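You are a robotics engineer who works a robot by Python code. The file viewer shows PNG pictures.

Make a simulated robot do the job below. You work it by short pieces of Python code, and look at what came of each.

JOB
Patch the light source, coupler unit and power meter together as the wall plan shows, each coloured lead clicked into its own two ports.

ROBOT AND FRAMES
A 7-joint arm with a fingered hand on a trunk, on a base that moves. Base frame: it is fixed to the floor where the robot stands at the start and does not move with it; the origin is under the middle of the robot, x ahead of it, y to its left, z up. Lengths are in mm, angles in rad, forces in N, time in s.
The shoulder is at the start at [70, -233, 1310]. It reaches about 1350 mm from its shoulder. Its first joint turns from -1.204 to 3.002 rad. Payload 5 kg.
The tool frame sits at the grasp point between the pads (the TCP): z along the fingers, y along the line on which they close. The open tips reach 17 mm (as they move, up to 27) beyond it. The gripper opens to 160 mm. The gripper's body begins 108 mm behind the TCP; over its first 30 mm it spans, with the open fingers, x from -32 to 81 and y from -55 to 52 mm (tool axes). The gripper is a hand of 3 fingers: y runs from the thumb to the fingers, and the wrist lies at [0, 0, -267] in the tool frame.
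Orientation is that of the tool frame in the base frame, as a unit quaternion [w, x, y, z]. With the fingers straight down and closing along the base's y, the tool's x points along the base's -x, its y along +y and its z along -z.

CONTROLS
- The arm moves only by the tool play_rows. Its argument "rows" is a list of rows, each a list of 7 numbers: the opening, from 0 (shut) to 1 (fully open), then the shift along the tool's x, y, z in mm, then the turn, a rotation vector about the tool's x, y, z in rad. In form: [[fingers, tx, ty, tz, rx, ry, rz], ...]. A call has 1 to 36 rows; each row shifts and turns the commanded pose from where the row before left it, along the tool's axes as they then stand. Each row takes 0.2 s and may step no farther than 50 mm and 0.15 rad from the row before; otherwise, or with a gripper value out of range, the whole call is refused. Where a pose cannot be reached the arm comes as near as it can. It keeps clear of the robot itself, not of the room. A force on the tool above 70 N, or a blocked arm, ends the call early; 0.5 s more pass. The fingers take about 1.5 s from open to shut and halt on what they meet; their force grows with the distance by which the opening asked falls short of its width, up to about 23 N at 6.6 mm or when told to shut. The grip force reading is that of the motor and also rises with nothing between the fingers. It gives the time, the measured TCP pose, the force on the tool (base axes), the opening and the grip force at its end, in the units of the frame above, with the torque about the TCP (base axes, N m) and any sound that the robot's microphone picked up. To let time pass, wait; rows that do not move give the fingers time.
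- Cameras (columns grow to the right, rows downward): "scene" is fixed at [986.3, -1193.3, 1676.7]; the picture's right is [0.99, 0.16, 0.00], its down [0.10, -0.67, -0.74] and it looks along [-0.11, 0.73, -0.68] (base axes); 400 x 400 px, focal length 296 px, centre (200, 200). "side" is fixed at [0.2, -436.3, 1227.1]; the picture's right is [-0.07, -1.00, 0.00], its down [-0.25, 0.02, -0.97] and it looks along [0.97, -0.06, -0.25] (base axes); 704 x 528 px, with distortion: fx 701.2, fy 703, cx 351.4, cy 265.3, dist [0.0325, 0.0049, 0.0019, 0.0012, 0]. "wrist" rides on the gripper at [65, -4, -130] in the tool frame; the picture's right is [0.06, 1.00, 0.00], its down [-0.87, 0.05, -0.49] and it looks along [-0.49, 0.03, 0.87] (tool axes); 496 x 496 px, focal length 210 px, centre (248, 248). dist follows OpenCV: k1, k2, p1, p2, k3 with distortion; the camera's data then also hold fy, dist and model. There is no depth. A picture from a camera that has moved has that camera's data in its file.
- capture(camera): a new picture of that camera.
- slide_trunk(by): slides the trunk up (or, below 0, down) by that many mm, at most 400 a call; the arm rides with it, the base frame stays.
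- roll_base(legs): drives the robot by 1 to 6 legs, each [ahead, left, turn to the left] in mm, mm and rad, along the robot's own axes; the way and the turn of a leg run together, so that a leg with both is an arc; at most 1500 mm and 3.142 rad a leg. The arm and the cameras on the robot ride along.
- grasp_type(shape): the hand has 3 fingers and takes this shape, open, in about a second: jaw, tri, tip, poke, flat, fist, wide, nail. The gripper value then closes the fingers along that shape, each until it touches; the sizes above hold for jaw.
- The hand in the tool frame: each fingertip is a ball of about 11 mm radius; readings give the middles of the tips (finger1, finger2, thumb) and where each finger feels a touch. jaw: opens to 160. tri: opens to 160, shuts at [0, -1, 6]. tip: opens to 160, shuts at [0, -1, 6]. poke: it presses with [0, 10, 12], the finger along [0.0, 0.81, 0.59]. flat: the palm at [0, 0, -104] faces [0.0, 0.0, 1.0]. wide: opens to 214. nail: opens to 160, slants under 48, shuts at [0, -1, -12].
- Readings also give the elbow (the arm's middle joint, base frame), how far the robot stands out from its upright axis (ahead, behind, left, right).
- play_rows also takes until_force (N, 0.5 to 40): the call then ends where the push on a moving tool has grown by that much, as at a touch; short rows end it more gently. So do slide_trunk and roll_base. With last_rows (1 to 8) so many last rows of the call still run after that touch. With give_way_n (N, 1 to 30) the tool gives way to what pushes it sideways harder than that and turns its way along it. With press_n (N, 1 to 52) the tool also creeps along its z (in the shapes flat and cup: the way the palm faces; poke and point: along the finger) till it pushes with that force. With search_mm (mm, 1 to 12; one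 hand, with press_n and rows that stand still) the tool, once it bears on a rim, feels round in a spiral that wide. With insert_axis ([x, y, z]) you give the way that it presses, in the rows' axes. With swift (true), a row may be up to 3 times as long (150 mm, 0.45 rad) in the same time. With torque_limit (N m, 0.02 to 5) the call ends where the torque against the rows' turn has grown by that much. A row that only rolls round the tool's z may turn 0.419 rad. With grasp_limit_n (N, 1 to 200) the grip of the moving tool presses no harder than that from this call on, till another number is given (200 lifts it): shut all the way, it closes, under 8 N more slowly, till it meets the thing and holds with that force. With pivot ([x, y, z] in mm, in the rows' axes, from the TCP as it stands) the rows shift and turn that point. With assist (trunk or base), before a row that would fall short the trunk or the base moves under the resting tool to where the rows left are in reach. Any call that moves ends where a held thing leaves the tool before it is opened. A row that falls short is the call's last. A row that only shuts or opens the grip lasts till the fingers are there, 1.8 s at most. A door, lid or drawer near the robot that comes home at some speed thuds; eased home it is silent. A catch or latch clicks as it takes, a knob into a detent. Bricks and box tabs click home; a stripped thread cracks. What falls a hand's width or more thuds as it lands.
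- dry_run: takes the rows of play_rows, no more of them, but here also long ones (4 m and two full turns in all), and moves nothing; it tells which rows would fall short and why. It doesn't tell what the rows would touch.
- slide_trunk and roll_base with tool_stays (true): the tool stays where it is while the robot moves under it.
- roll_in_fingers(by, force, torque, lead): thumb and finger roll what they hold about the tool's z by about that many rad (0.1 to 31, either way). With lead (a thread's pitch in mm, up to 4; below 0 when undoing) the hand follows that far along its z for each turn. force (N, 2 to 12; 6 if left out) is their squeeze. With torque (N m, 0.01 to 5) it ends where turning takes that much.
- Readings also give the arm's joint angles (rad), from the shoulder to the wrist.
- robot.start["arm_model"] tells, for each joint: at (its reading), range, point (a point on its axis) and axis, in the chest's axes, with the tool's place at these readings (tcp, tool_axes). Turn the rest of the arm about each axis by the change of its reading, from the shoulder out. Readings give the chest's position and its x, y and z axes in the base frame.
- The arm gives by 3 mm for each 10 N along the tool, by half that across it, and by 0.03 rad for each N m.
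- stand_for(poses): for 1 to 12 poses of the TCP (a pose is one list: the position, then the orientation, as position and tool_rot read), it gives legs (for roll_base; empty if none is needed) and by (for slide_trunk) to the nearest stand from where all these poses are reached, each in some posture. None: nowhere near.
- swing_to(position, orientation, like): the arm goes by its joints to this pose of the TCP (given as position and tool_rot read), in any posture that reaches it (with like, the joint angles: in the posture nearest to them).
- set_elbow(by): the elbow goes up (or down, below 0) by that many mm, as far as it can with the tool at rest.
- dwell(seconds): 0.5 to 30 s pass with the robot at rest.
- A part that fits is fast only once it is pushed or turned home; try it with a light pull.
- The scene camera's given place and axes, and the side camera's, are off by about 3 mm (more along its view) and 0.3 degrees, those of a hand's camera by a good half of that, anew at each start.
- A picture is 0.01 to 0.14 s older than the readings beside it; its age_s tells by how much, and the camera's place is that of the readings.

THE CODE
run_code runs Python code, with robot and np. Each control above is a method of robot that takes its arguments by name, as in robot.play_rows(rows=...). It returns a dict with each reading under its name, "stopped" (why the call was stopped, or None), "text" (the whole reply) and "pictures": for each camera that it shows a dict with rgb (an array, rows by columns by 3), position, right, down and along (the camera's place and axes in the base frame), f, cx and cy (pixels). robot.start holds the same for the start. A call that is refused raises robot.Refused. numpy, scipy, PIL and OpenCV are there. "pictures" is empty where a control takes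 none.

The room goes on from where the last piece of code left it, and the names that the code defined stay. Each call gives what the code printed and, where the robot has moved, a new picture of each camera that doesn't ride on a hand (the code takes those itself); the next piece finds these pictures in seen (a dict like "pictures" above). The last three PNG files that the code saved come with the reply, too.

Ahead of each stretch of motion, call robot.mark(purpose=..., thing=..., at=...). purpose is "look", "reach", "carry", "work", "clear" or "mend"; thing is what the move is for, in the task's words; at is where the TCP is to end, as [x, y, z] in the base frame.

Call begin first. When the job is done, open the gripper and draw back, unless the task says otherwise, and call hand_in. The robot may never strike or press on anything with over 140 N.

Request:
begin()

```text
The code runs in /workdir/runs/start0.
time_s: 0.0
position: [466.3, -652.2, 1141.3]
tool_rot: [-0.001, 0.0, 1.0, 0.0]
wrist_force: [-0.3, -0.4, 0.6]
torque: [-0.01, 0.03, 0.02]
opening: 160.0
grip_force: 0.1
shape: jaw
fingertips: [[15.2, 89.8, 7.5], [-14.8, 90.1, 7.1], [-0.1, -92.2, 5.4]]
joint angles: [0.257, 2.025, -0.206, 2.108, -1.401, 0.407, 0.468]
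elbow: [48.1, -742.0, 1551.0]
trunk travel left (down, up): [-700.0, 240.0]
robot x, y, heading: [1.4, -0.1, -0.001]
stands out: [522.0, 280.0, 280.0, 847.0]
chest position: [1.3, -7.5, 1310.0]
chest axes: [[1.0, 0.0, -0.0017], [0.0, 1.0, 0.0061], [0.0017, -0.0061, 1.0]]
at 0 s; pictures: scene, side
```

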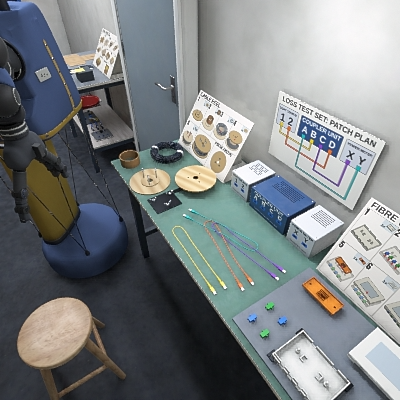

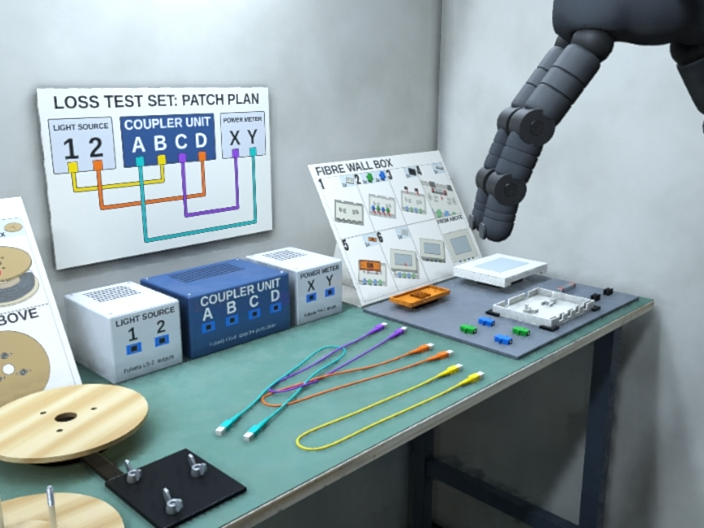

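```python
from PIL import Image
import cv2, json
print({k:(v if k not in('pictures','text') else None) for k,v in robot.start.items()})
for c,p in robot.start['pictures'].items():
    print(c,{k:v for k,v in p.items() if k!='rgb'})
def up(img,box,s,name):
    im=Image.fromarray(img).crop(box); im=im.resize((int(im.width*s),int(im.height*s)),Image.LANCZOS); im.save(name)
S=robot.start['pictures']
up(S['side']['rgb'],(20,70,360,400),3,'a.png')
up(S['side']['rgb'],(190,300,510,470),4,'b.png')
w=robot.capture(camera='wrist')
print(w.keys())
Image.fromarray(w['pictures']['wrist']['rgb']).resize((992,992)).save('c.png')
```

```text
{'stopped': None, 'text': None, 'time_s': 0.0, 'position': [466.3, -652.2, 1141.3], 'tool_rot': [-0.001, 0.0, 1.0, 0.0], 'wrist_force': [-0.3, -0.4, 0.6], 'torque': [-0.01, 0.03, 0.02], 'opening': 160.0, 'grip_force': 0.1, 'shape': 'jaw', 'fingertips': [[15.2, 89.8, 7.5], [-14.8, 90.1, 7.1], [-0.1, -92.2, 5.4]], 'joint angles': [0.257, 2.025, -0.206, 2.108, -1.401, 0.407, 0.468], 'elbow': [48.1, -742.0, 1551.0], 'trunk travel left (down, up)': [-700.0, 240.0], 'robot x, y, heading': [1.4, -0.1, -0.001], 'stands out': [522.0, 280.0, 280.0, 847.0], 'chest position': [1.3, -7.5, 1310.0], 'chest axes': [[1.0, 0.0, -0.0017], [0.0, 1.0, 0.0061], [0.0017, -0.0061, 1.0]], 'pictures': None, 'arm_model': {'at': [0.25639, 2.02406, -0.20595, 2.10783, -1.40115, 0.40649, 0.46688], 'range': [[-1.15192, 2.96706], [-0.40143, 2.56563], [-2.56563, 2.56563], [0.03491, 2.51327], [-1.46608, 1.46608], [-2.00713, 2.00713], [-3.00197, 3.00197]], 'point': [[67.7, -137.3, 1.5], [67.7, -225.3, 2.0], [48.9, -376.3, 74.3], [42.4, -732.0, 245.6], [444.2, -600.8, 194.3], [461.2, -635.0, 108.2], [461.3, -635.6, 53.2]], 'axis': [[0.0, -1.0, 0.0061], [-0.9669, -0.0015, -0.2552], [-0.1118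, -0.8964, 0.4289], [-0.0268, 0.4342, 0.9004], [0.4122, -0.8158, 0.4057], [0.8931, 0.4498, -0.0028], [0.0025, -0.0113, -0.9999]], 'slides': [False, False, False, False, False, False, False], 'tcp': [461.9, -638.0, -158.5], 'tool_axes': [[-1.0, 0.0003, -0.0025], [0.0003, 0.9999, -0.0113], [0.0025, -0.0113, -0.9999]]}}
scene {'position': array([  986.3, -1193.3,  1676.7]), 'right': array([0.9879, 0.1552, 0.    ]), 'down': array([ 0.105 , -0.6684, -0.7364]), 'along': array([-0.1143,  0.7275, -0.6766]), 'f': 295.6, 'cx': 200.0, 'cy': 200.0, 'age_s': 0.04}
wrist {'position': array([ 400.1, -655.3, 1270.7]), 'right': array([-0.0615,  0.9981,  0.001 ]), 'down': array([0.8698, 0.0531, 0.4905]), 'along': array([ 0.4895,  0.0311, -0.8715]), 'f': 209.8, 'cx': 248.0, 'cy': 248.0, 'age_s': 0.016}
side {'position': array([ 2.0000e-01, -4.3630e+02,  1.2271e+03]), 'right': array([-0.0667, -0.9978,  0.    ]), 'down': array([-0.2532,  0.0169, -0.9673]), 'along': array([ 0.9651, -0.0645, -0.2538]), 'f': 701.2, 'cx': 351.4, 'cy': 265.3, 'fy': 703.0, 'dist': array([0.0325, 0.0049, 0.0019, 0.0012, 0.    ]), 'model': 'radial', 'age_s': 0.04}
dict_keys(['stopped', 'text', 'taken', 'pictures'])
at 0 s; pictures: a.png, b.png, c.png
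```

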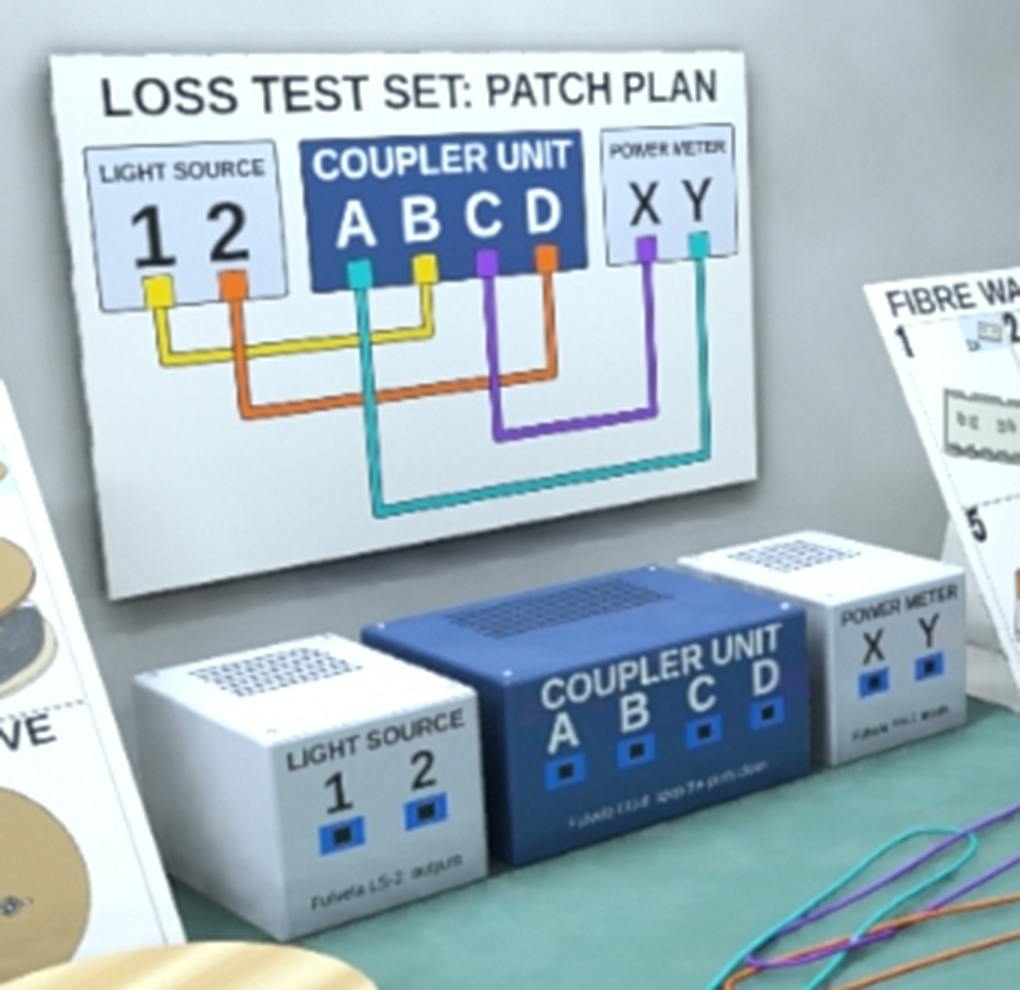

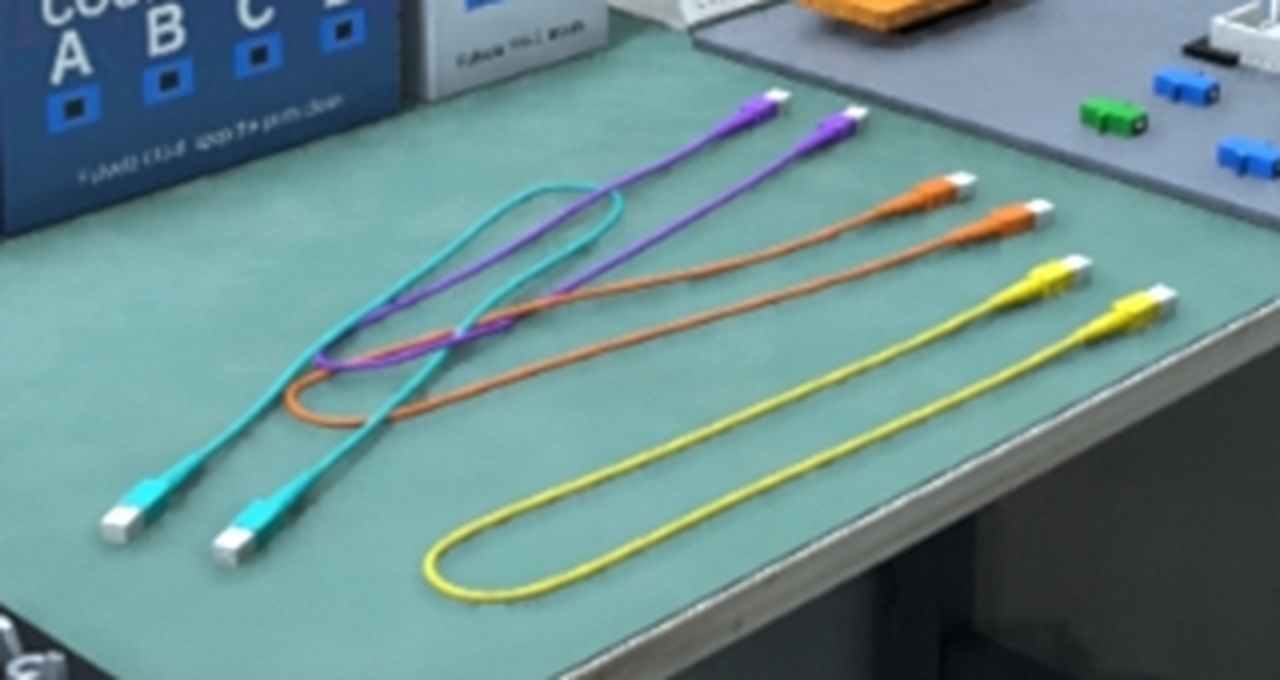

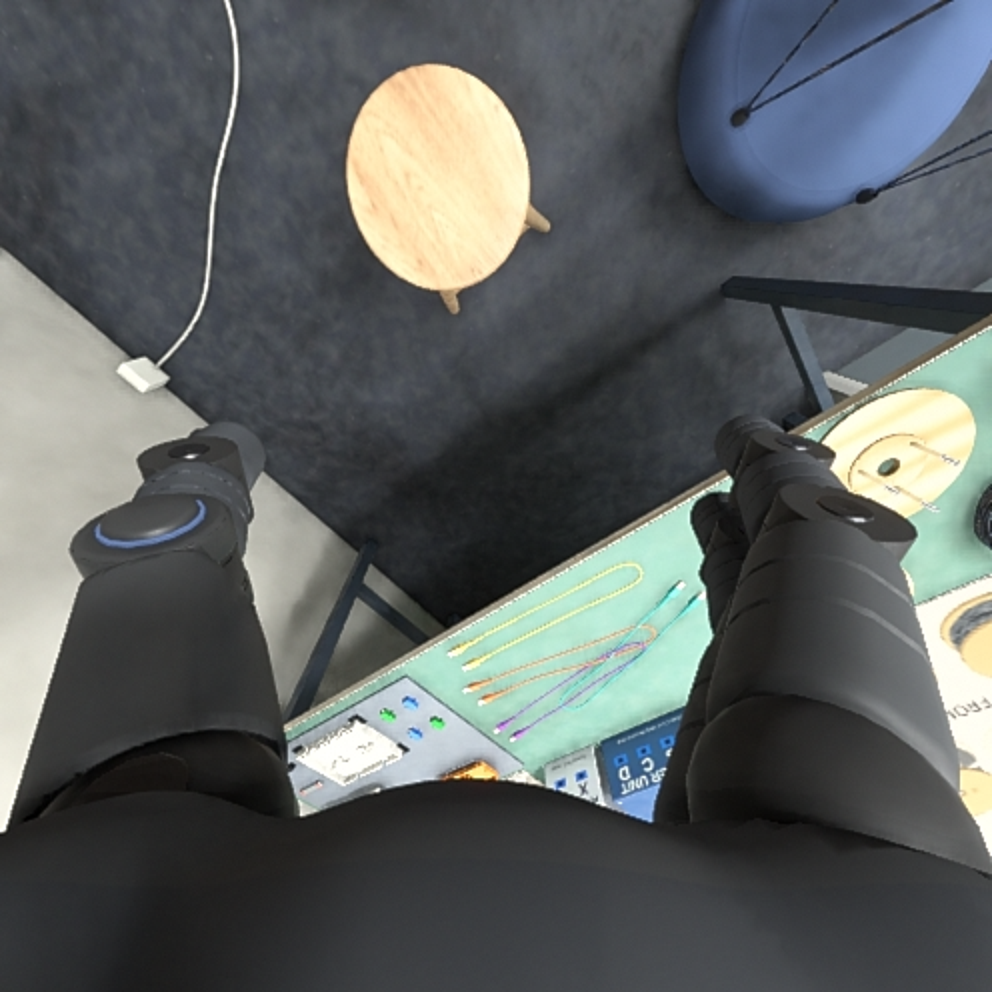

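```python
up(S['scene']['rgb'],(160,150,350,310),6,'a.png')
up(S['scene']['rgb'],(0,0,400,400),2.5,'b.png')
up(w['pictures']['wrist']['rgb'],(210,265,370,415),6,'c.png')
```

```text
at 0 s; pictures: a.png, b.png, c.png
```

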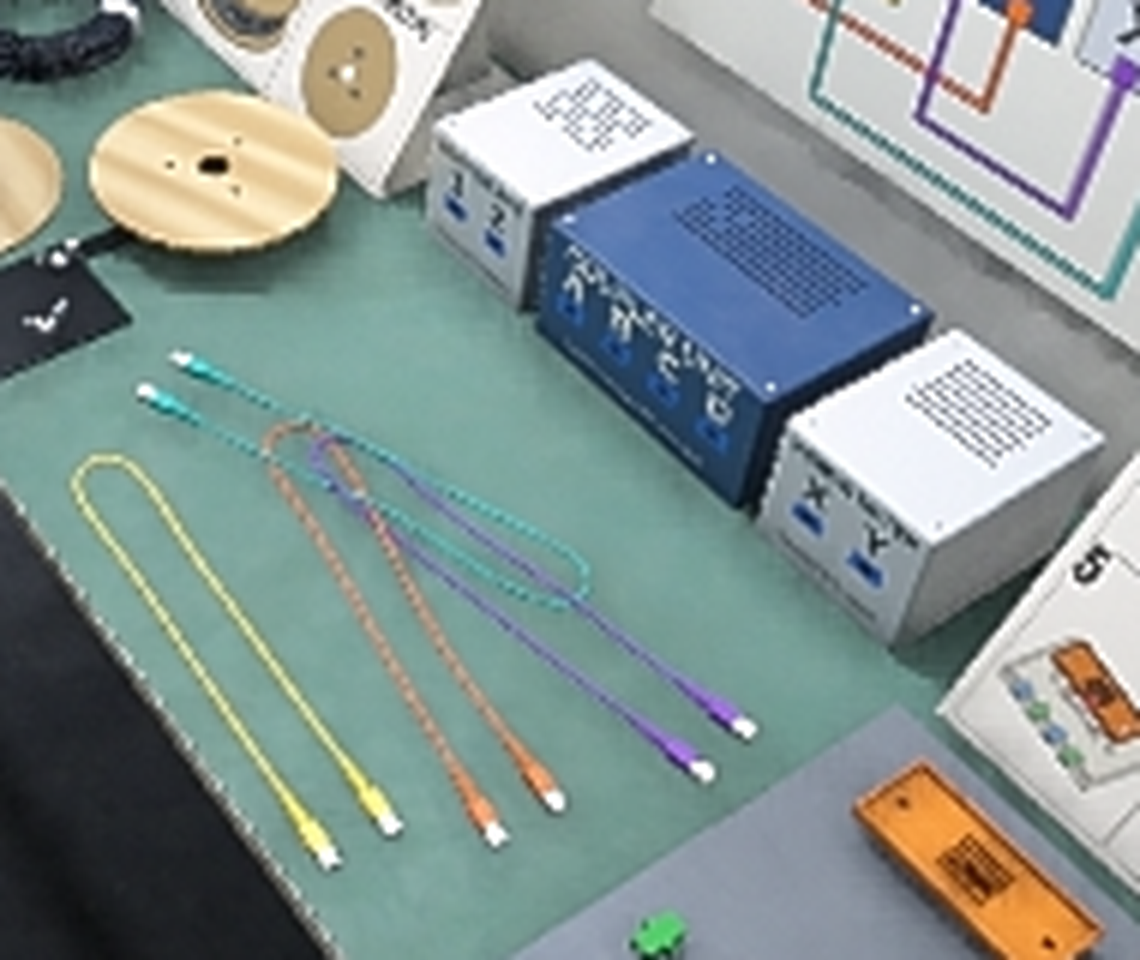

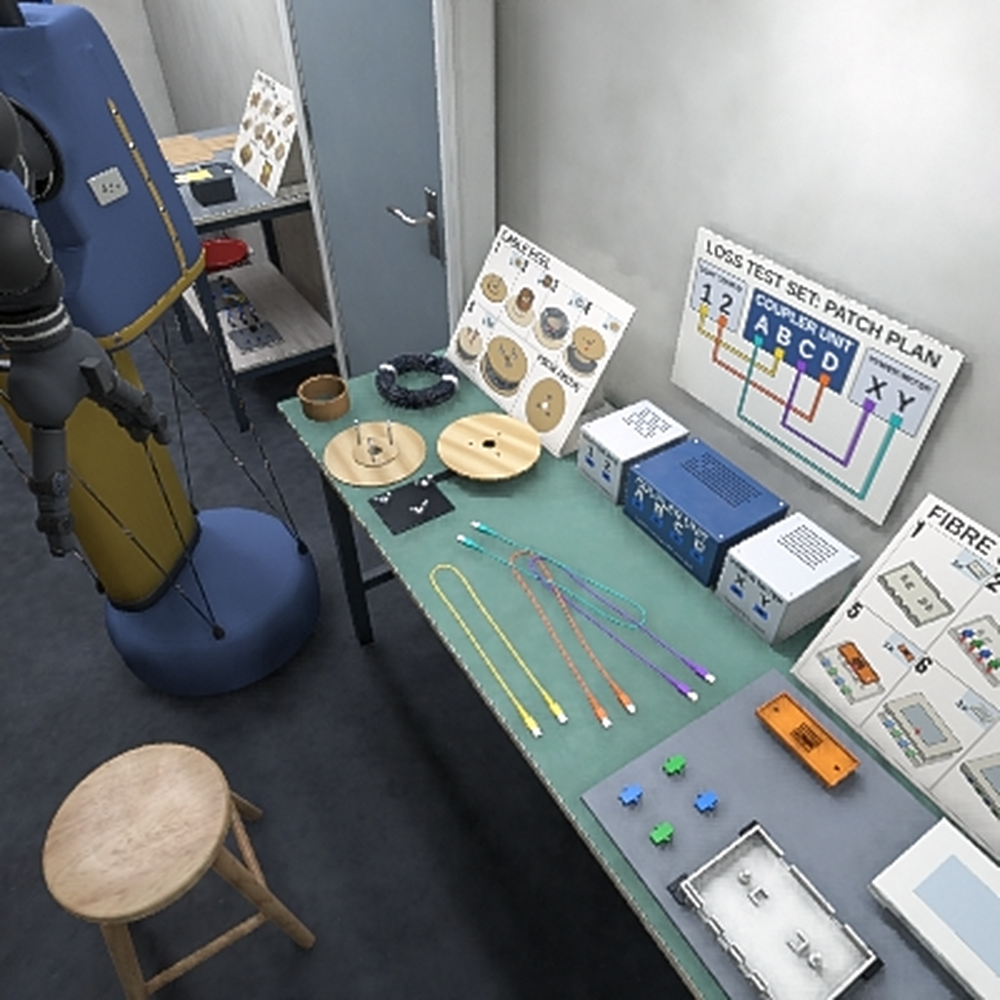

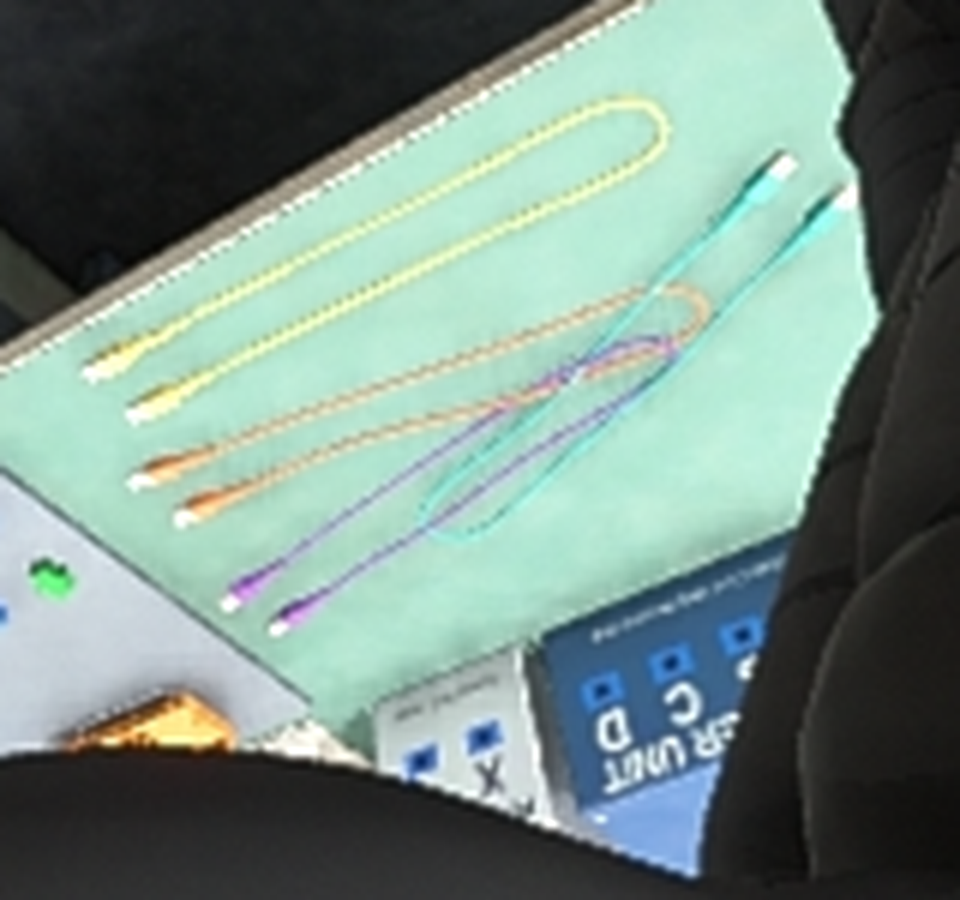

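```python
from scipy.spatial.transform import Rotation as Rot
np.set_printoptions(precision=2,suppress=True,linewidth=160)
def camR(p):
    R=np.array([p['right'],p['down'],p['along']],float)
    u,s,vt=np.linalg.svd(R); return u@vt
def ray(p,uv):
    x=(uv[0]-p['cx'])/p['f']; y=(uv[1]-p['cy'])/p.get('fy',p['f'])
    if 'dist' in p:
        q=cv2.undistortPoints(np.array([[[x,y]]],float),np.eye(3),np.array(p['dist'],float))[0,0]; x,y=q
    d=camR(p).T@np.array([x,y,1.]); return np.array(p['position'],float),d/np.linalg.norm(d)
def proj(p,X):
    X=np.atleast_2d(np.array(X,float)); c=(X-p['position'])@camR(p).T
    x=c[:,0]/c[:,2]; y=c[:,1]/c[:,2]
    if 'dist' in p:
        k1,k2,p1,p2,k3=p['dist']; r2=x*x+y*y; f=1+k1*r2+k2*r2**2+k3*r2**3
        x,y=x*f+2*p1*x*y+p2*(r2+2*x*x), y*f+p1*(r2+2*y*y)+2*p2*x*y
    return np.stack([p['cx']+p['f']*x,p['cy']+p.get('fy',p['f'])*y],1)
def tri(obs):
    A=np.zeros((3,3));b=np.zeros(3)
    for p,uv in obs:
        o,d=ray(p,uv); M=np.eye(3)-np.outer(d,d); A+=M; b+=M@o
    X=np.linalg.solve(A,b)
    return X,[ (proj(p,X)[0]-uv) for p,uv in obs]
def onz(p,uv,z):
    o,d=ray(p,uv); return o+d*(z-o[2])/d[2]
def cr(box,s,xy): return np.array([box[0]+xy[0]/s,box[1]+xy[1]/s])
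W0=w['pictures']['wrist']
sd=dict(zip('12ABCDXY',[(342,835),(426,811),(565,772),(636,751),(703,732),(767,712),(874,683),(929,666)]))
sc=dict(zip('12ABCDXY',[(456,208),(495,243),(571,308),(617,347),(663,389),(712,433),(808,518),(866,568)]))
P0={}
for k in sd:
    X,e=tri([(S['side'],cr((20,70),3,sd[k])),(S['scene'],cr((160,150),6,sc[k]))]); P0[k]=X; print(k,X,e)
names=['pf','pn','of','on','yf','yn','tf','tn']
a=[(778,98),(856,115),(961,181),(1040,209),(1077,266),(1161,296),(120,523),(232,545)]
b=[(743,727),(702,769),(553,798),(493,833),(389,822),(327,855),(181,357),(146,392)]
c=[(279,627),(231,602),(184,517),(139,479),(137,412),(93,371),(845,197),(783,163)]
T0={}
for n,i,j,k in zip(names,a,b,c):
    X,e=tri([(S['side'],cr((190,300),4,i)),(S['scene'],cr((160,150),6,j)),(W0,cr((210,265),6,k))]); T0[n]=X; print(n,X,e)
```

```text
1 [ 986.91 -181.85  848.68] [array([-0.47, -0.53]), array([-0.06,  0.23])]
2 [1017.05 -216.45  848.59] [array([-0.4 , -0.44]), array([-0.05,  0.2 ])]
A [1071.83 -278.07  848.64] [array([-0.68, -0.75]), array([-0.11,  0.38])]
B [1102.95 -312.36  848.79] [array([-0.7 , -0.76]), array([-0.12,  0.41])]
C [1132.78 -346.95  848.59] [array([-0.57, -0.61]), array([-0.11,  0.34])]
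D [1162.92 -381.98  849.31] [array([-0.35, -0.36]), array([-0.07,  0.22])]
X [1218.03 -444.15  848.38] [array([-0.4, -0.4]), array([-0.09,  0.26])]
Y [1248.85 -478.64  848.93] [array([-0.33, -0.33]), array([-0.08,  0.23])]
pf [1180.32 -573.97  807.89] [array([-0.27, -0.67]), array([-0.12,  0.45]), array([ 0.21, -0.06])]
pn [1156.15 -605.62  807.8 ] [array([-0.3 , -0.65]), array([-0.13,  0.45]), array([ 0.2 , -0.06])]
of [1073.92 -637.76  808.3 ] [array([-0.18, -0.83]), array([-0.14,  0.52]), array([ 0.35, -0.11])]
on [1042.19 -664.42  807.85] [array([ 0.02, -0.75]), array([-0.16,  0.56]), array([ 0.48, -0.03])]
yf [ 985.45 -666.85  807.62] [array([-0.09, -1.01]), array([-0.21,  0.68]), array([ 0.56, -0.07])]
yn [ 954.28 -691.53  807.78] [array([-0.09, -0.75]), array([-0.21,  0.55]), array([ 0.47, -0.01])]
tf [ 808.45 -325.68  806.43] [array([ 0.09, -1.67]), array([0.05, 0.58]), array([ 0.71, -0.35])]
tn [ 790.38 -361.83  806.07] [array([ 0.14, -0.85]), array([-0.01,  0.42]), array([ 0.58, -0.07])]
at 0 s; pictures: none, as the robot has not moved
```

```python
pts=np.array([P0[k] for k in '12ABCDXY'])
c0=pts.mean(0); u_=np.linalg.svd((pts-c0)[:,:2])[2][0]; u_=u_*np.sign(u_[0])
U=np.array([u_[0],u_[1],0]); N=np.array([-u_[1],u_[0],0]); Z=np.array([0,0,1.])
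O=np.array([c0[0],c0[1],0])
print(U,N,O,np.degrees(np.arctan2(N[1],N[0])))
def toB(X): X=np.array(X,float)-O; return np.array([X@U,X@N,X[2]])
def frB(b): return O+b[0]*U+b[1]*N+b[2]*Z
for k in P0: print(k,toB(P0[k]))
for k in T0: print(k,toB(T0[k]))
print('robot',toB([0,0,0]),'tcp',toB(robot.start['position']), 'side',toB(S['side']['position']),'scene',toB(S['scene']['position']))
print('edge',[toB(onz(S['scene'],np.array(q)/2.5,802)) for q in [(279,404),(400,578),(560,805),(697,998),(470,345)]])
print('edge side',[toB(onz(S['side'],np.array(q),802)) for q in [(230,520),(500,378),(655,299)]])
X,e=tri([(S['scene'],np.array((137,828))/2.5),(W0,np.array((438,175))/2)]); print('stool',X,toB(X),e)
for q in [(44,850),(232,800),(160,745),(110,918)]: print('  rim',toB(onz(S['scene'],np.array(q)/2.5,X[2])))
for q in [(310,943),(258,817),(365,642)]: print('foot',toB(onz(S['scene'],np.array(q)/2.5,0)))
for q in [(726,288),(453,310),(547,227),(370,545),(143,375),(215,200),(230,10),(0,250),(440,610)]: print('wfoot',q,toB(onz(W0,np.array(q)/2,0)))
# box corners
for s_,c_ in [((272,745),(433,128)),((476,690),(530,209)),((508,688),(553,217)),((805,606),(772,405)),((835,607),(788,425)),((965,571),(935,543)),((815,532),(1104,438)),((833,765),(758,516)),((965,727),(893,645)),((512,865),(538,327))]:
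    X,e=tri([(S['side'],cr((20,70),3,s_)),(S['scene'],cr((160,150),6,c_))]); print(toB(X),e)
```

```text
[ 0.66 -0.75  0.  ] [0.75 0.66 0.  ] [1117.67 -330.05    0.  ] 41.412678662376486
1 [-197.64   -0.03  848.68]
2 [-151.75   -0.31  848.59]
A [-69.31   0.02 848.64]
B [-23.01   0.67 848.79]
C [ 22.66   0.16 848.59]
D [ 68.88  -0.41 849.31]
X [151.96  -0.2  848.38]
Y [198.21   0.1  848.93]
pf [ 224.37 -114.36  807.89]
pn [ 232.12 -153.42  807.8 ]
of [ 201.83 -236.35  808.3 ]
on [ 200.84 -277.78  807.85]
yf [ 165.13 -321.94  807.62]
yn [ 163.02 -361.64  807.78]
tf [-207.82 -229.01  806.43]
tn [-192.67 -266.47  806.07]
robot [-986.84 -619.89    0.  ] tcp [-189.27 -701.59 1141.3 ] side [-659.5  -908.34 1227.1 ] scene [ 560.51 -669.54 1676.7 ]
edge [array([-728.29, -382.81,  802.  ]), array([-174.24, -387.76,  802.  ]), array([ 255.39, -389.41,  802.  ]), array([ 490.84, -389.5 ,  802.  ]), array([-717.19,   63.32,  802.  ])]
edge side [array([-305.81, -386.19,  802.  ]), array([ 180.61, -384.81,  802.  ]), array([ 732.73, -386.37,  802.  ])]
stool [ 289.84 -752.45  420.59] [-230.81 -900.25  420.59] [array([-1.31,  0.55]), array([1.06, 1.57])]
  rim [ -275.33 -1033.53   420.59]
  rim [-191.81 -744.14  420.59]
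  rim [-365.93 -823.81  420.59]
  rim [-108.05 -962.82  420.59]
foot [ -65.08 -728.35    0.  ]
foot [-372.47 -731.4     0.  ]
foot [-688.96 -317.9     0.  ]
wfoot (726, 288) [-684.24 -315.88    0.  ]
wfoot (453, 310) [ -62.73 -729.97    0.  ]
wfoot (547, 227) [-379.43 -730.17    0.  ]
wfoot (370, 545) [ 705.4  -310.93    0.  ]
wfoot (143, 375) [  784.6  -1163.43     0.  ]
wfoot (215, 200) [  239.98 -1283.78    -0.  ]
wfoot (230, 10) [  -71.45 -1457.28     0.  ]
wfoot (0, 250) [  776.27 -1565.16     0.  ]
wfoot (440, 610) [718.13  94.29   0.  ]
[-229.47   -1.76  902.73] [array([-0.2 , -0.23]), array([-0.02,  0.1 ])]
[-119.56   -2.25  904.68] [array([0.03, 0.04]), array([ 0.  , -0.02])]
[-101.26    1.64  903.85] [array([-1.6 , -1.87]), array([-0.23,  0.91])]
[103.15   3.17 904.37] [array([0.1, 0.1]), array([ 0.02, -0.07])]
[120.69  -1.35 902.57] [array([-0.59, -0.63]), array([-0.13,  0.41])]
[230.69   1.39 903.67] [array([-0.45, -0.46]), array([-0.11,  0.34])]
[230.68 145.66 905.38] [array([-0.65, -0.74]), array([-0.16,  0.53])]
[116.43   2.24 807.61] [array([-2.03, -2.04]), array([-0.45,  1.28])]
[229.74   3.44 802.94] [array([-1.37, -1.3 ]), array([-0.35,  0.94])]
[-101.58    4.34  803.58] [array([-0.41, -0.44]), array([-0.06,  0.21])]
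at 0 s; pictures: none, as the robot has not moved
```

```python
from scipy.optimize import least_squares
AM=robot.start['arm_model']
at=np.array(AM['at']); rng=np.array(AM['range']); PT=np.array(AM['point']); AX=np.array(AM['axis']); AX/=np.linalg.norm(AX,axis=1)[:,None]
TA=np.array(AM['tool_axes']).T
def fk(q):
    R=np.eye(3); t=np.zeros(3); pts=[]
    for i in range(7):
        pts.append(R@PT[i]+t)
        Ri=Rot.from_rotvec(AX[i]*(q[i]-at[i])).as_matrix()
        t=R@(PT[i]-Ri@PT[i])+t; R=R@Ri
    return R@np.array(AM['tcp'])+t, R@TA, np.array(pts)
def toolR(yaw,tilt):
    # yaw: direction (bench frame, deg from +u) in which the plug points; camera behind; fingers lean forward by tilt
    f=np.cos(np.radians(yaw))*U+np.sin(np.radians(yaw))*N; t=np.radians(tilt)
    z=np.sin(t)*f-np.cos(t)*Z; x=-np.cos(t)*f-np.sin(t)*Z; y=np.cross(z,x)
    return np.stack([x,y,z],1)
def quat(R):
    q=Rot.from_matrix(R).as_quat(); return [float(q[3]),float(q[0]),float(q[1]),float(q[2])]
def q2R(q): return Rot.from_quat([q[1],q[2],q[3],q[0]]).as_matrix()
mid=rng.mean(1); half=(rng[:,1]-rng[:,0])/2
def ik(p,R,stand,q0):
    bu,bn,h,zc=stand
    c=frB([bu,bn,zc]); f=np.cos(np.radians(h))*U+np.sin(np.radians(h))*N
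    C=np.stack([f,np.cross(Z,f),Z],1); c=c-7.5*C[:,1]
    pl=C.T@(p-c); Rl=C.T@R
    def res(q):
        a,b,_=fk(q); return np.r_[(a-pl),300*Rot.from_matrix(b@Rl.T).as_rotvec(),1.0*((q-mid)/half)**3]
    r=least_squares(res,np.clip(q0,rng[:,0]+.01,rng[:,1]-.01),bounds=(rng[:,0],rng[:,1]),max_nfev=60)
    a,b,pts=fk(r.x)
    return r.x,np.linalg.norm(r.fun[:6]),toB(c+C@pts[3])
def poses(t):
    return {'pf':([205,-116,806],8),'on':([182,-277,806],0),'yn':([143,-361,806],0),'tf':([-190,-222,806],202),'tn':([-175,-259,806],202),'1':([-198,-20,849],90),'Y':([198,-20,849],90),'Ypre':([198,-80,880],90)}
for stand in [(-987,-620,48.6,1310),(-750,-680,48.6,1310),(-750,-680,70,1310),(-750,-680,90,1310),(-820,-680,80,1310),(-750,-680,70,1200)]:
    print(stand)
    for k,(p,yaw) in poses(25).items():
        q,e,el=ik(frB(p),toolR(yaw,25),stand,np.array([.6,1.2,0,1.4,-.7,.4,.5-np.radians(yaw-48)]))
        print('  ',k,q,round(e,1),'margin',round(np.min(np.minimum(q-rng[:,0],rng[:,1]-q)),2),el.round())
```

```text
(-987, -620, 48.6, 1310)
   pf [ 1.15  0.26 -0.14  0.33 -0.02 -1.11 -0.98] 0.0 margin 0.3 [-322. -434. 1126.]
   on [ 1.07  0.65 -0.72  0.76 -1.14 -0.91  0.46] 0.0 margin 0.33 [-250. -619. 1116.]
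   yn [ 1.31  0.91 -1.49  1.11 -1.15 -0.45  0.97] 0.0 margin 0.32 [-212. -728. 1220.]
   tf [ 1.69  0.49 -2.35  1.12 -1.17  0.79 -2.08] 0.0 margin 0.22 [-252. -500. 1349.]
   tn [ 1.7   0.55 -2.35  1.16 -1.18  0.76 -2.12] 0.0 margin 0.22 [-240. -532. 1352.]
   1 [ 1.34  0.67 -1.46  1.38 -1.06 -0.14 -0.1 ] 0.0 margin 0.41 [-229. -595. 1211.]
   Y [ 1.42  0.31 -2.57  0.14 -0.17  0.96  0.24] 56.6 margin 0.0 [-302. -428. 1200.]
   Ypre [ 1.45  0.36 -2.57  0.13 -0.22  1.06  0.17] 29.3 margin 0.0 [-286. -448. 1216.]
(-750, -680, 48.6, 1310)
   pf [ 1.47  0.46 -1.79  1.   -1.16 -0.34  1.25] 0.0 margin 0.31 [ -27. -538. 1253.]
   on [ 1.54  0.72 -1.9   1.42 -1.21 -0.41  1.56] 0.0 margin 0.25 [  21. -675. 1288.]
   yn [ 1.6   0.84 -2.01  1.67 -1.2  -0.45  1.67] 0.0 margin 0.27 [  31. -747. 1313.]
   tf [ 1.65  0.48 -2.1   1.55 -1.1   0.52 -1.61] 0.0 margin 0.37 [ -18. -551. 1338.]
   tn [ 1.66  0.55 -2.11  1.61 -1.1   0.5  -1.63] 0.0 margin 0.37 [  -4. -585. 1341.]
   1 [ 1.36  0.49 -1.54  1.65 -1.09 -0.34  0.31] 0.0 margin 0.38 [ -24. -561. 1208.]
   Y [ 1.46  0.44 -1.7   0.72 -0.97  0.24 -0.36] 0.0 margin 0.49 [ -33. -527. 1253.]
   Ypre [ 1.4   0.59 -1.43  0.93 -1.12  0.04 -0.42] 0.0 margin 0.35 [  -1. -608. 1235.]
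(-750, -680, 70, 1310)
   pf [ 1.24  1.01 -1.41  1.27 -1.28 -0.54  1.28] 0.0 margin 0.18 [  29. -557. 1215.]
   on [ 1.44  1.25 -1.77  1.63 -1.25 -0.49  1.6 ] 0.0 margin 0.21 [  54. -678. 1280.]
   yn [ 1.32  1.39 -1.67  1.83 -1.29 -0.56  1.66] 0.0 margin 0.18 [  50. -760. 1279.]
   tf [ 1.62  1.02 -2.02  1.77 -1.16  0.39 -1.58] 0.0 margin 0.31 [  35. -549. 1314.]
   tn [ 1.61  1.09 -2.02  1.81 -1.18  0.37 -1.61] 0.0 margin 0.29 [  44. -588. 1311.]
   1 [ 1.33  0.98 -1.54  1.88 -1.05 -0.38  0.43] 0.0 margin 0.42 [  25. -533. 1234.]
   Y [ 1.34  1.03 -1.5   1.09 -0.99  0.09 -0.29] 0.0 margin 0.47 [  34. -560. 1246.]
   Ypre [ 1.22  1.15 -1.26  1.24 -1.1   0.   -0.31] 0.0 margin 0.37 [  45. -629. 1235.]
(-750, -680, 90, 1310)
   pf [ 0.33  1.44 -0.55  1.44 -1.24 -0.51  1.32] 0.0 margin 0.23 [  38. -552. 1239.]
   on [-0.02  1.82 -0.73  1.77 -0.86 -0.31  1.73] 0.0 margin 0.6 [  32. -583. 1432.]
   yn [ 0.22  1.9  -1.07  1.95 -0.77 -0.39  1.76] 0.0 margin 0.56 [  23. -627. 1468.]
   tf [ 1.02  1.53 -1.39  1.9  -1.24  0.3  -1.61] 0.0 margin 0.22 [  42. -556. 1289.]
   tn [-0.4   1.79 -0.24  1.96 -0.89  0.41 -1.56] 0.0 margin 0.55 [  32. -533. 1408.]
   1 [ 0.65  1.42 -0.87  2.04 -1.03 -0.4   0.43] 0.0 margin 0.44 [  35. -526. 1242.]
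   Y [ 0.64  1.51 -0.9   1.27 -0.89  0.14 -0.22] 0.0 margin 0.57 [  42. -557. 1281.]
   Ypre [ 0.16  1.73 -0.65  1.44 -0.65  0.26 -0.04] 0.0 margin 0.81 [  41. -593. 1384.]
(-820, -680, 80, 1310)
   pf [ 0.71  1.14 -0.6   1.16 -1.33 -0.73  0.98] 0.0 margin 0.14 [ -51. -555. 1142.]
   on [ 0.34  1.44 -0.56  1.52 -1.26 -0.54  1.37] 0.0 margin 0.2 [ -22. -689. 1238.]
   yn [-0.21  1.76 -0.42  1.77 -0.93 -0.37  1.6 ] 0.0 margin 0.54 [ -24. -698. 1396.]
   tf [ 1.58  1.29 -1.97  1.71 -1.26  0.39 -1.74] 0.0 margin 0.21 [ -24. -562. 1303.]
   tn [ 1.54  1.36 -1.91  1.74 -1.29  0.36 -1.78] 0.0 margin 0.18 [ -19. -601. 1298.]
   1 [ 0.94  1.24 -1.09  1.87 -1.09 -0.35  0.27] 0.0 margin 0.38 [ -33. -565. 1206.]
   Y [ 1.21  1.21 -1.32  0.93 -1.03  0.15 -0.45] 0.0 margin 0.43 [ -36. -525. 1241.]
   Ypre [ 1.11  1.34 -1.18  1.1  -1.07  0.13 -0.42] 0.0 margin 0.4 [ -22. -596. 1254.]
(-750, -680, 70, 1200)
   pf [ 1.63  1.03 -1.82  1.36 -1.32 -0.35  1.41] 0.0 margin 0.15 [  36. -554. 1216.]
   on [ 1.84  1.26 -2.06  1.7  -1.36 -0.38  1.66] 0.0 margin 0.1 [  53. -688. 1242.]
   yn [-0.62  2.08  0.05  1.95 -0.97 -0.24  1.85] 0.0 margin 0.48 [  15. -684. 1409.]
   tf [ 1.86  1.04 -2.12  1.85 -1.22  0.5  -1.52] 0.0 margin 0.25 [  35. -568. 1277.]
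   tn [ 1.88  1.11 -2.13  1.89 -1.25  0.48 -1.55] 0.0 margin 0.22 [  44. -608. 1270.]
   1 [ 1.58  0.99 -1.64  1.94 -1.14 -0.25  0.55] 0.0 margin 0.33 [  30. -531. 1207.]
   Y [ 1.59  1.06 -1.68  1.16 -1.06  0.15 -0.21] 0.0 margin 0.4 [  40. -569. 1208.]
   Ypre [ 1.66  1.18 -1.7   1.3  -1.1   0.14 -0.19] 0.0 margin 0.36 [  51. -634. 1222.]
at 0 s; pictures: none, as the robot has not moved
```

```python
def best(p,R,stand,yaw):
    out=[]
    for q0 in ([.6,1.2,0,1.4,-.7,.4],[1.2,1.0,-1.4,1.3,-1,0],[0,1.7,-.5,1.6,-.7,0]):
        q,e,el=ik(p,R,stand,np.r_[q0,.5-np.radians(yaw-48)]); m=np.min(np.minimum(q-rng[:,0],rng[:,1]-q)); out.append((e>1,-m,q,el))
    out.sort(key=lambda o:o[:2]); return out[0]
for stand in [(-740,-680,70,1400),(-740,-680,70,1480),(-790,-680,70,1400),(-790,-680,85,1400),(-740,-680,90,1430),(-790,-680,60,1400)]:
  for t in (0,25):
    r={k:best(frB(p),toolR(yaw,t),stand,yaw) for k,(p,yaw) in poses(t).items()}
    print(stand,t,' '.join(f"{k}:{'X' if v[0] else ''}{-v[1]:.2f}/{v[2][3]:.1f}" for k,v in r.items()))
```

```text
(-740, -680, 70, 1400) 0 pf:0.32/0.8 on:0.32/1.3 yn:0.33/1.5 tf:0.33/1.9 tn:0.32/2.0 1:0.34/1.6 Y:0.28/0.5 Ypre:0.28/0.9
(-740, -680, 70, 1400) 25 pf:0.37/1.2 on:0.33/1.6 yn:0.32/1.8 tf:0.36/1.7 tn:0.35/1.7 1:0.53/1.8 Y:0.57/1.0 Ypre:0.56/1.2
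(-740, -680, 70, 1480) 0 pf:0.37/0.7 on:0.40/1.2 yn:0.42/1.4 tf:0.38/1.8 tn:0.38/1.9 1:0.36/1.5 Y:0.24/0.3 Ypre:0.32/0.7
(-740, -680, 70, 1480) 25 pf:0.44/1.1 on:0.42/1.5 yn:0.44/1.7 tf:0.40/1.6 tn:0.39/1.6 1:0.61/1.7 Y:0.63/0.9 Ypre:0.62/1.1
(-790, -680, 70, 1400) 0 pf:0.32/0.6 on:0.33/1.2 yn:0.33/1.4 tf:0.33/1.9 tn:0.32/1.9 1:0.33/1.5 Y:0.38/0.4 Ypre:0.28/0.6
(-790, -680, 70, 1400) 25 pf:0.39/1.1 on:0.36/1.5 yn:0.37/1.7 tf:0.34/1.6 tn:0.33/1.6 1:0.55/1.8 Y:0.56/0.9 Ypre:0.55/1.1
(-790, -680, 85, 1400) 0 pf:0.33/0.8 on:0.38/1.3 yn:0.65/1.5 tf:0.32/2.0 tn:0.34/2.0 1:0.30/1.6 Y:0.31/0.5 Ypre:0.25/0.8
(-790, -680, 85, 1400) 25 pf:0.44/1.2 on:0.48/1.6 yn:0.66/1.8 tf:0.32/1.7 tn:0.31/1.7 1:0.62/1.9 Y:0.63/1.0 Ypre:0.64/1.2
(-740, -680, 90, 1430) 0 pf:0.38/1.0 on:0.60/1.4 yn:0.82/1.6 tf:0.38/2.0 tn:0.43/2.1 1:0.31/1.7 Y:0.32/0.8 Ypre:0.28/1.0
(-740, -680, 90, 1430) 25 pf:0.49/1.4 on:0.61/1.7 yn:0.68/1.8 tf:0.41/1.8 tn:0.43/1.8 1:0.58/1.9 Y:0.75/1.2 Ypre:0.86/1.4
(-790, -680, 60, 1400) 0 pf:0.32/0.4 on:0.33/1.1 yn:0.33/1.3 tf:0.35/1.8 tn:0.34/1.8 1:0.32/1.4 Y:0.25/0.3 Ypre:0.31/0.3
(-790, -680, 60, 1400) 25 pf:0.51/1.0 on:0.35/1.4 yn:0.34/1.6 tf:0.36/1.5 tn:0.35/1.5 1:0.54/1.7 Y:0.55/0.7 Ypre:0.53/0.9
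at 0 s; pictures: none, as the robot has not moved
```

```python
def show(r,keys=('stopped','time_s','position','tool_rot','wrist_force','torque','opening','grip_force','fingertips','joint angles','robot x, y, heading')):
    for k in keys:
        if k in r: print(k,r[k],end=' | ')
    if 'position' in r: print('\n  bench',toB(r['position']))
    extra=[l for l in r['text'].split('\n') if l.split(':')[0] not in r or l.startswith('sound')]
    if extra: print('  >>',extra)
goal=frB([-755,-685,0]); h=np.radians(87); f=np.cos(h)*U+np.sin(h)*N
th=np.arctan2(f[1],f[0])+0.001
d=goal[:2]-np.array([1.4,-.1])
V=np.array([[np.sin(th),-(1-np.cos(th))],[1-np.cos(th),np.sin(th)]])/th
v=np.linalg.solve(V,d); print(goal,th,v)
tcp_end=goal+Rot.from_rotvec([0,0,th]).apply([465,-652,1141])
robot.mark(purpose='reach',thing='purple lead',at=[float(x) for x in tcp_end])
r=robot.slide_trunk(by=110,tool_stays=True); show(r)
r=robot.roll_base(legs=[[float(v[0]),float(v[1]),float(th)]]); show(r); print(r['text'])
W1=robot.capture(camera='wrist')['pictures']['wrist']
up(W1['rgb'],(0,0,496,496),2,'a.png')
```

```text
[ 104.53 -216.94    0.  ] 0.6714277171690407 [  26.42 -243.26]
stopped None | time_s 2.3 | position [465.9, -652.2, 1140.9] | tool_rot [-0.001, 0.0, 1.0, 0.001] | wrist_force [0.5, 0.1, -0.1] | torque [0.01, -0.01, 0.0] | opening 160.1 | grip_force 0.0 | fingertips [[15.2, 90.3, 6.6], [-14.3, 89.7, 6.2], [-0.1, -92.2, 5.4]] | joint angles [0.239, 1.911, -0.337, 2.136, -1.323, 0.23, 0.497] | robot x, y, heading [1.4, -0.1, -0.001] | 
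  bench [-189.53 -701.89 1140.9 ]
stopped None | time_s 4.9 | position [872.2, -435.5, 1140.7] | tool_rot [-0.001, -0.329, 0.944, -0.001] | wrist_force [0.5, 0.3, -0.2] | torque [0.03, 0.0, 0.02] | opening 160.1 | grip_force 0.2 | fingertips [[15.2, 90.3, 6.6], [-14.3, 89.7, 6.2], [-0.1, -92.2, 5.4]] | joint angles [0.241, 1.913, -0.337, 2.14, -1.323, 0.23, 0.499] | robot x, y, heading [101.6, -217.1, 0.672] | 
  bench [ -83.29 -253.84 1140.7 ]
time_s: 4.9
position: [872.2, -435.5, 1140.7]
tool_rot: [-0.001, -0.329, 0.944, -0.001]
wrist_force: [0.5, 0.3, -0.2]
torque: [0.03, 0.0, 0.02]
opening: 160.1
grip_force: 0.2
shape: jaw
fingertips: [[15.2, 90.3, 6.6], [-14.3, 89.7, 6.2], [-0.1, -92.2, 5.4]]
joint angles: [0.241, 1.913, -0.337, 2.14, -1.323, 0.23, 0.499]
elbow: [630.2, -777.4, 1598.6]
trunk travel left (down, up): [-809.0, 131.0]
robot x, y, heading: [101.6, -217.1, 0.672]
stands out: [523.0, 280.0, 280.0, 870.0]
chest position: [109.1, -220.4, 1418.2]
chest axes: [[0.7826, 0.6225, -0.0014], [-0.6225, 0.7826, 0.0056], [0.0046, -0.0035, 1.0]]
at 5 s; pictures: scene, side, a.png
```

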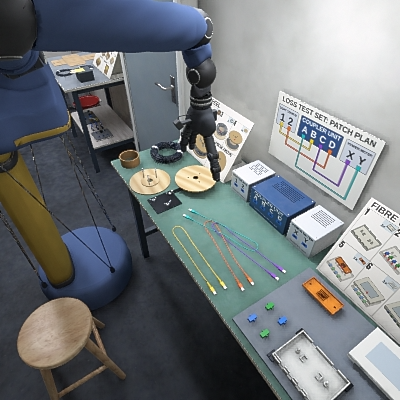

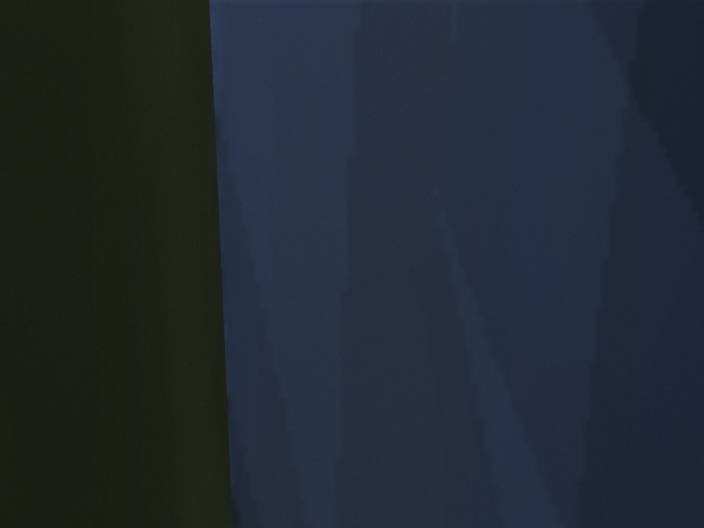

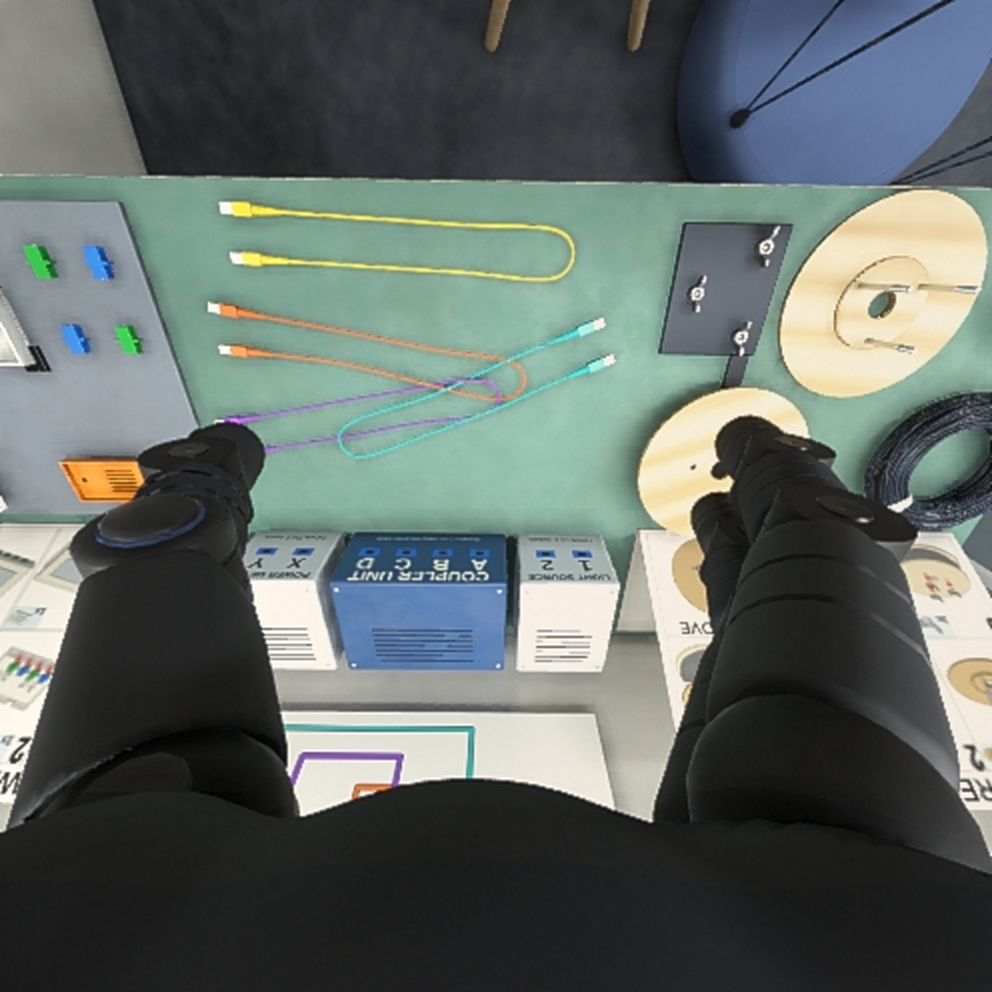

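```python
def ortho(p,u0,u1,n0,n1,z,s,name=None,interp=cv2.INTER_CUBIC):
    us=np.arange(u0,u1,1/s)+.5/s; ns=np.arange(n1,n0,-1/s)-.5/s
    uu,nn=np.meshgrid(us,ns); X=O+uu[...,None]*U+nn[...,None]*N+z*Z
    uv=proj(p,X.reshape(-1,3)).reshape(uu.shape+(2,)).astype(np.float32)-.5
    im=cv2.remap(p['rgb'],uv[...,0],uv[...,1],interp)
    if name: Image.fromarray(im).save(name)
    return im
ortho(W1,-260,260,-400,20,806,2,'a.png')
up(W1['rgb'],(160,150,320,240),7,'b.png')
up(W1['rgb'],(95,90,175,230),7,'c.png')
```

```text
at 5 s; pictures: a.png, b.png, c.png
```

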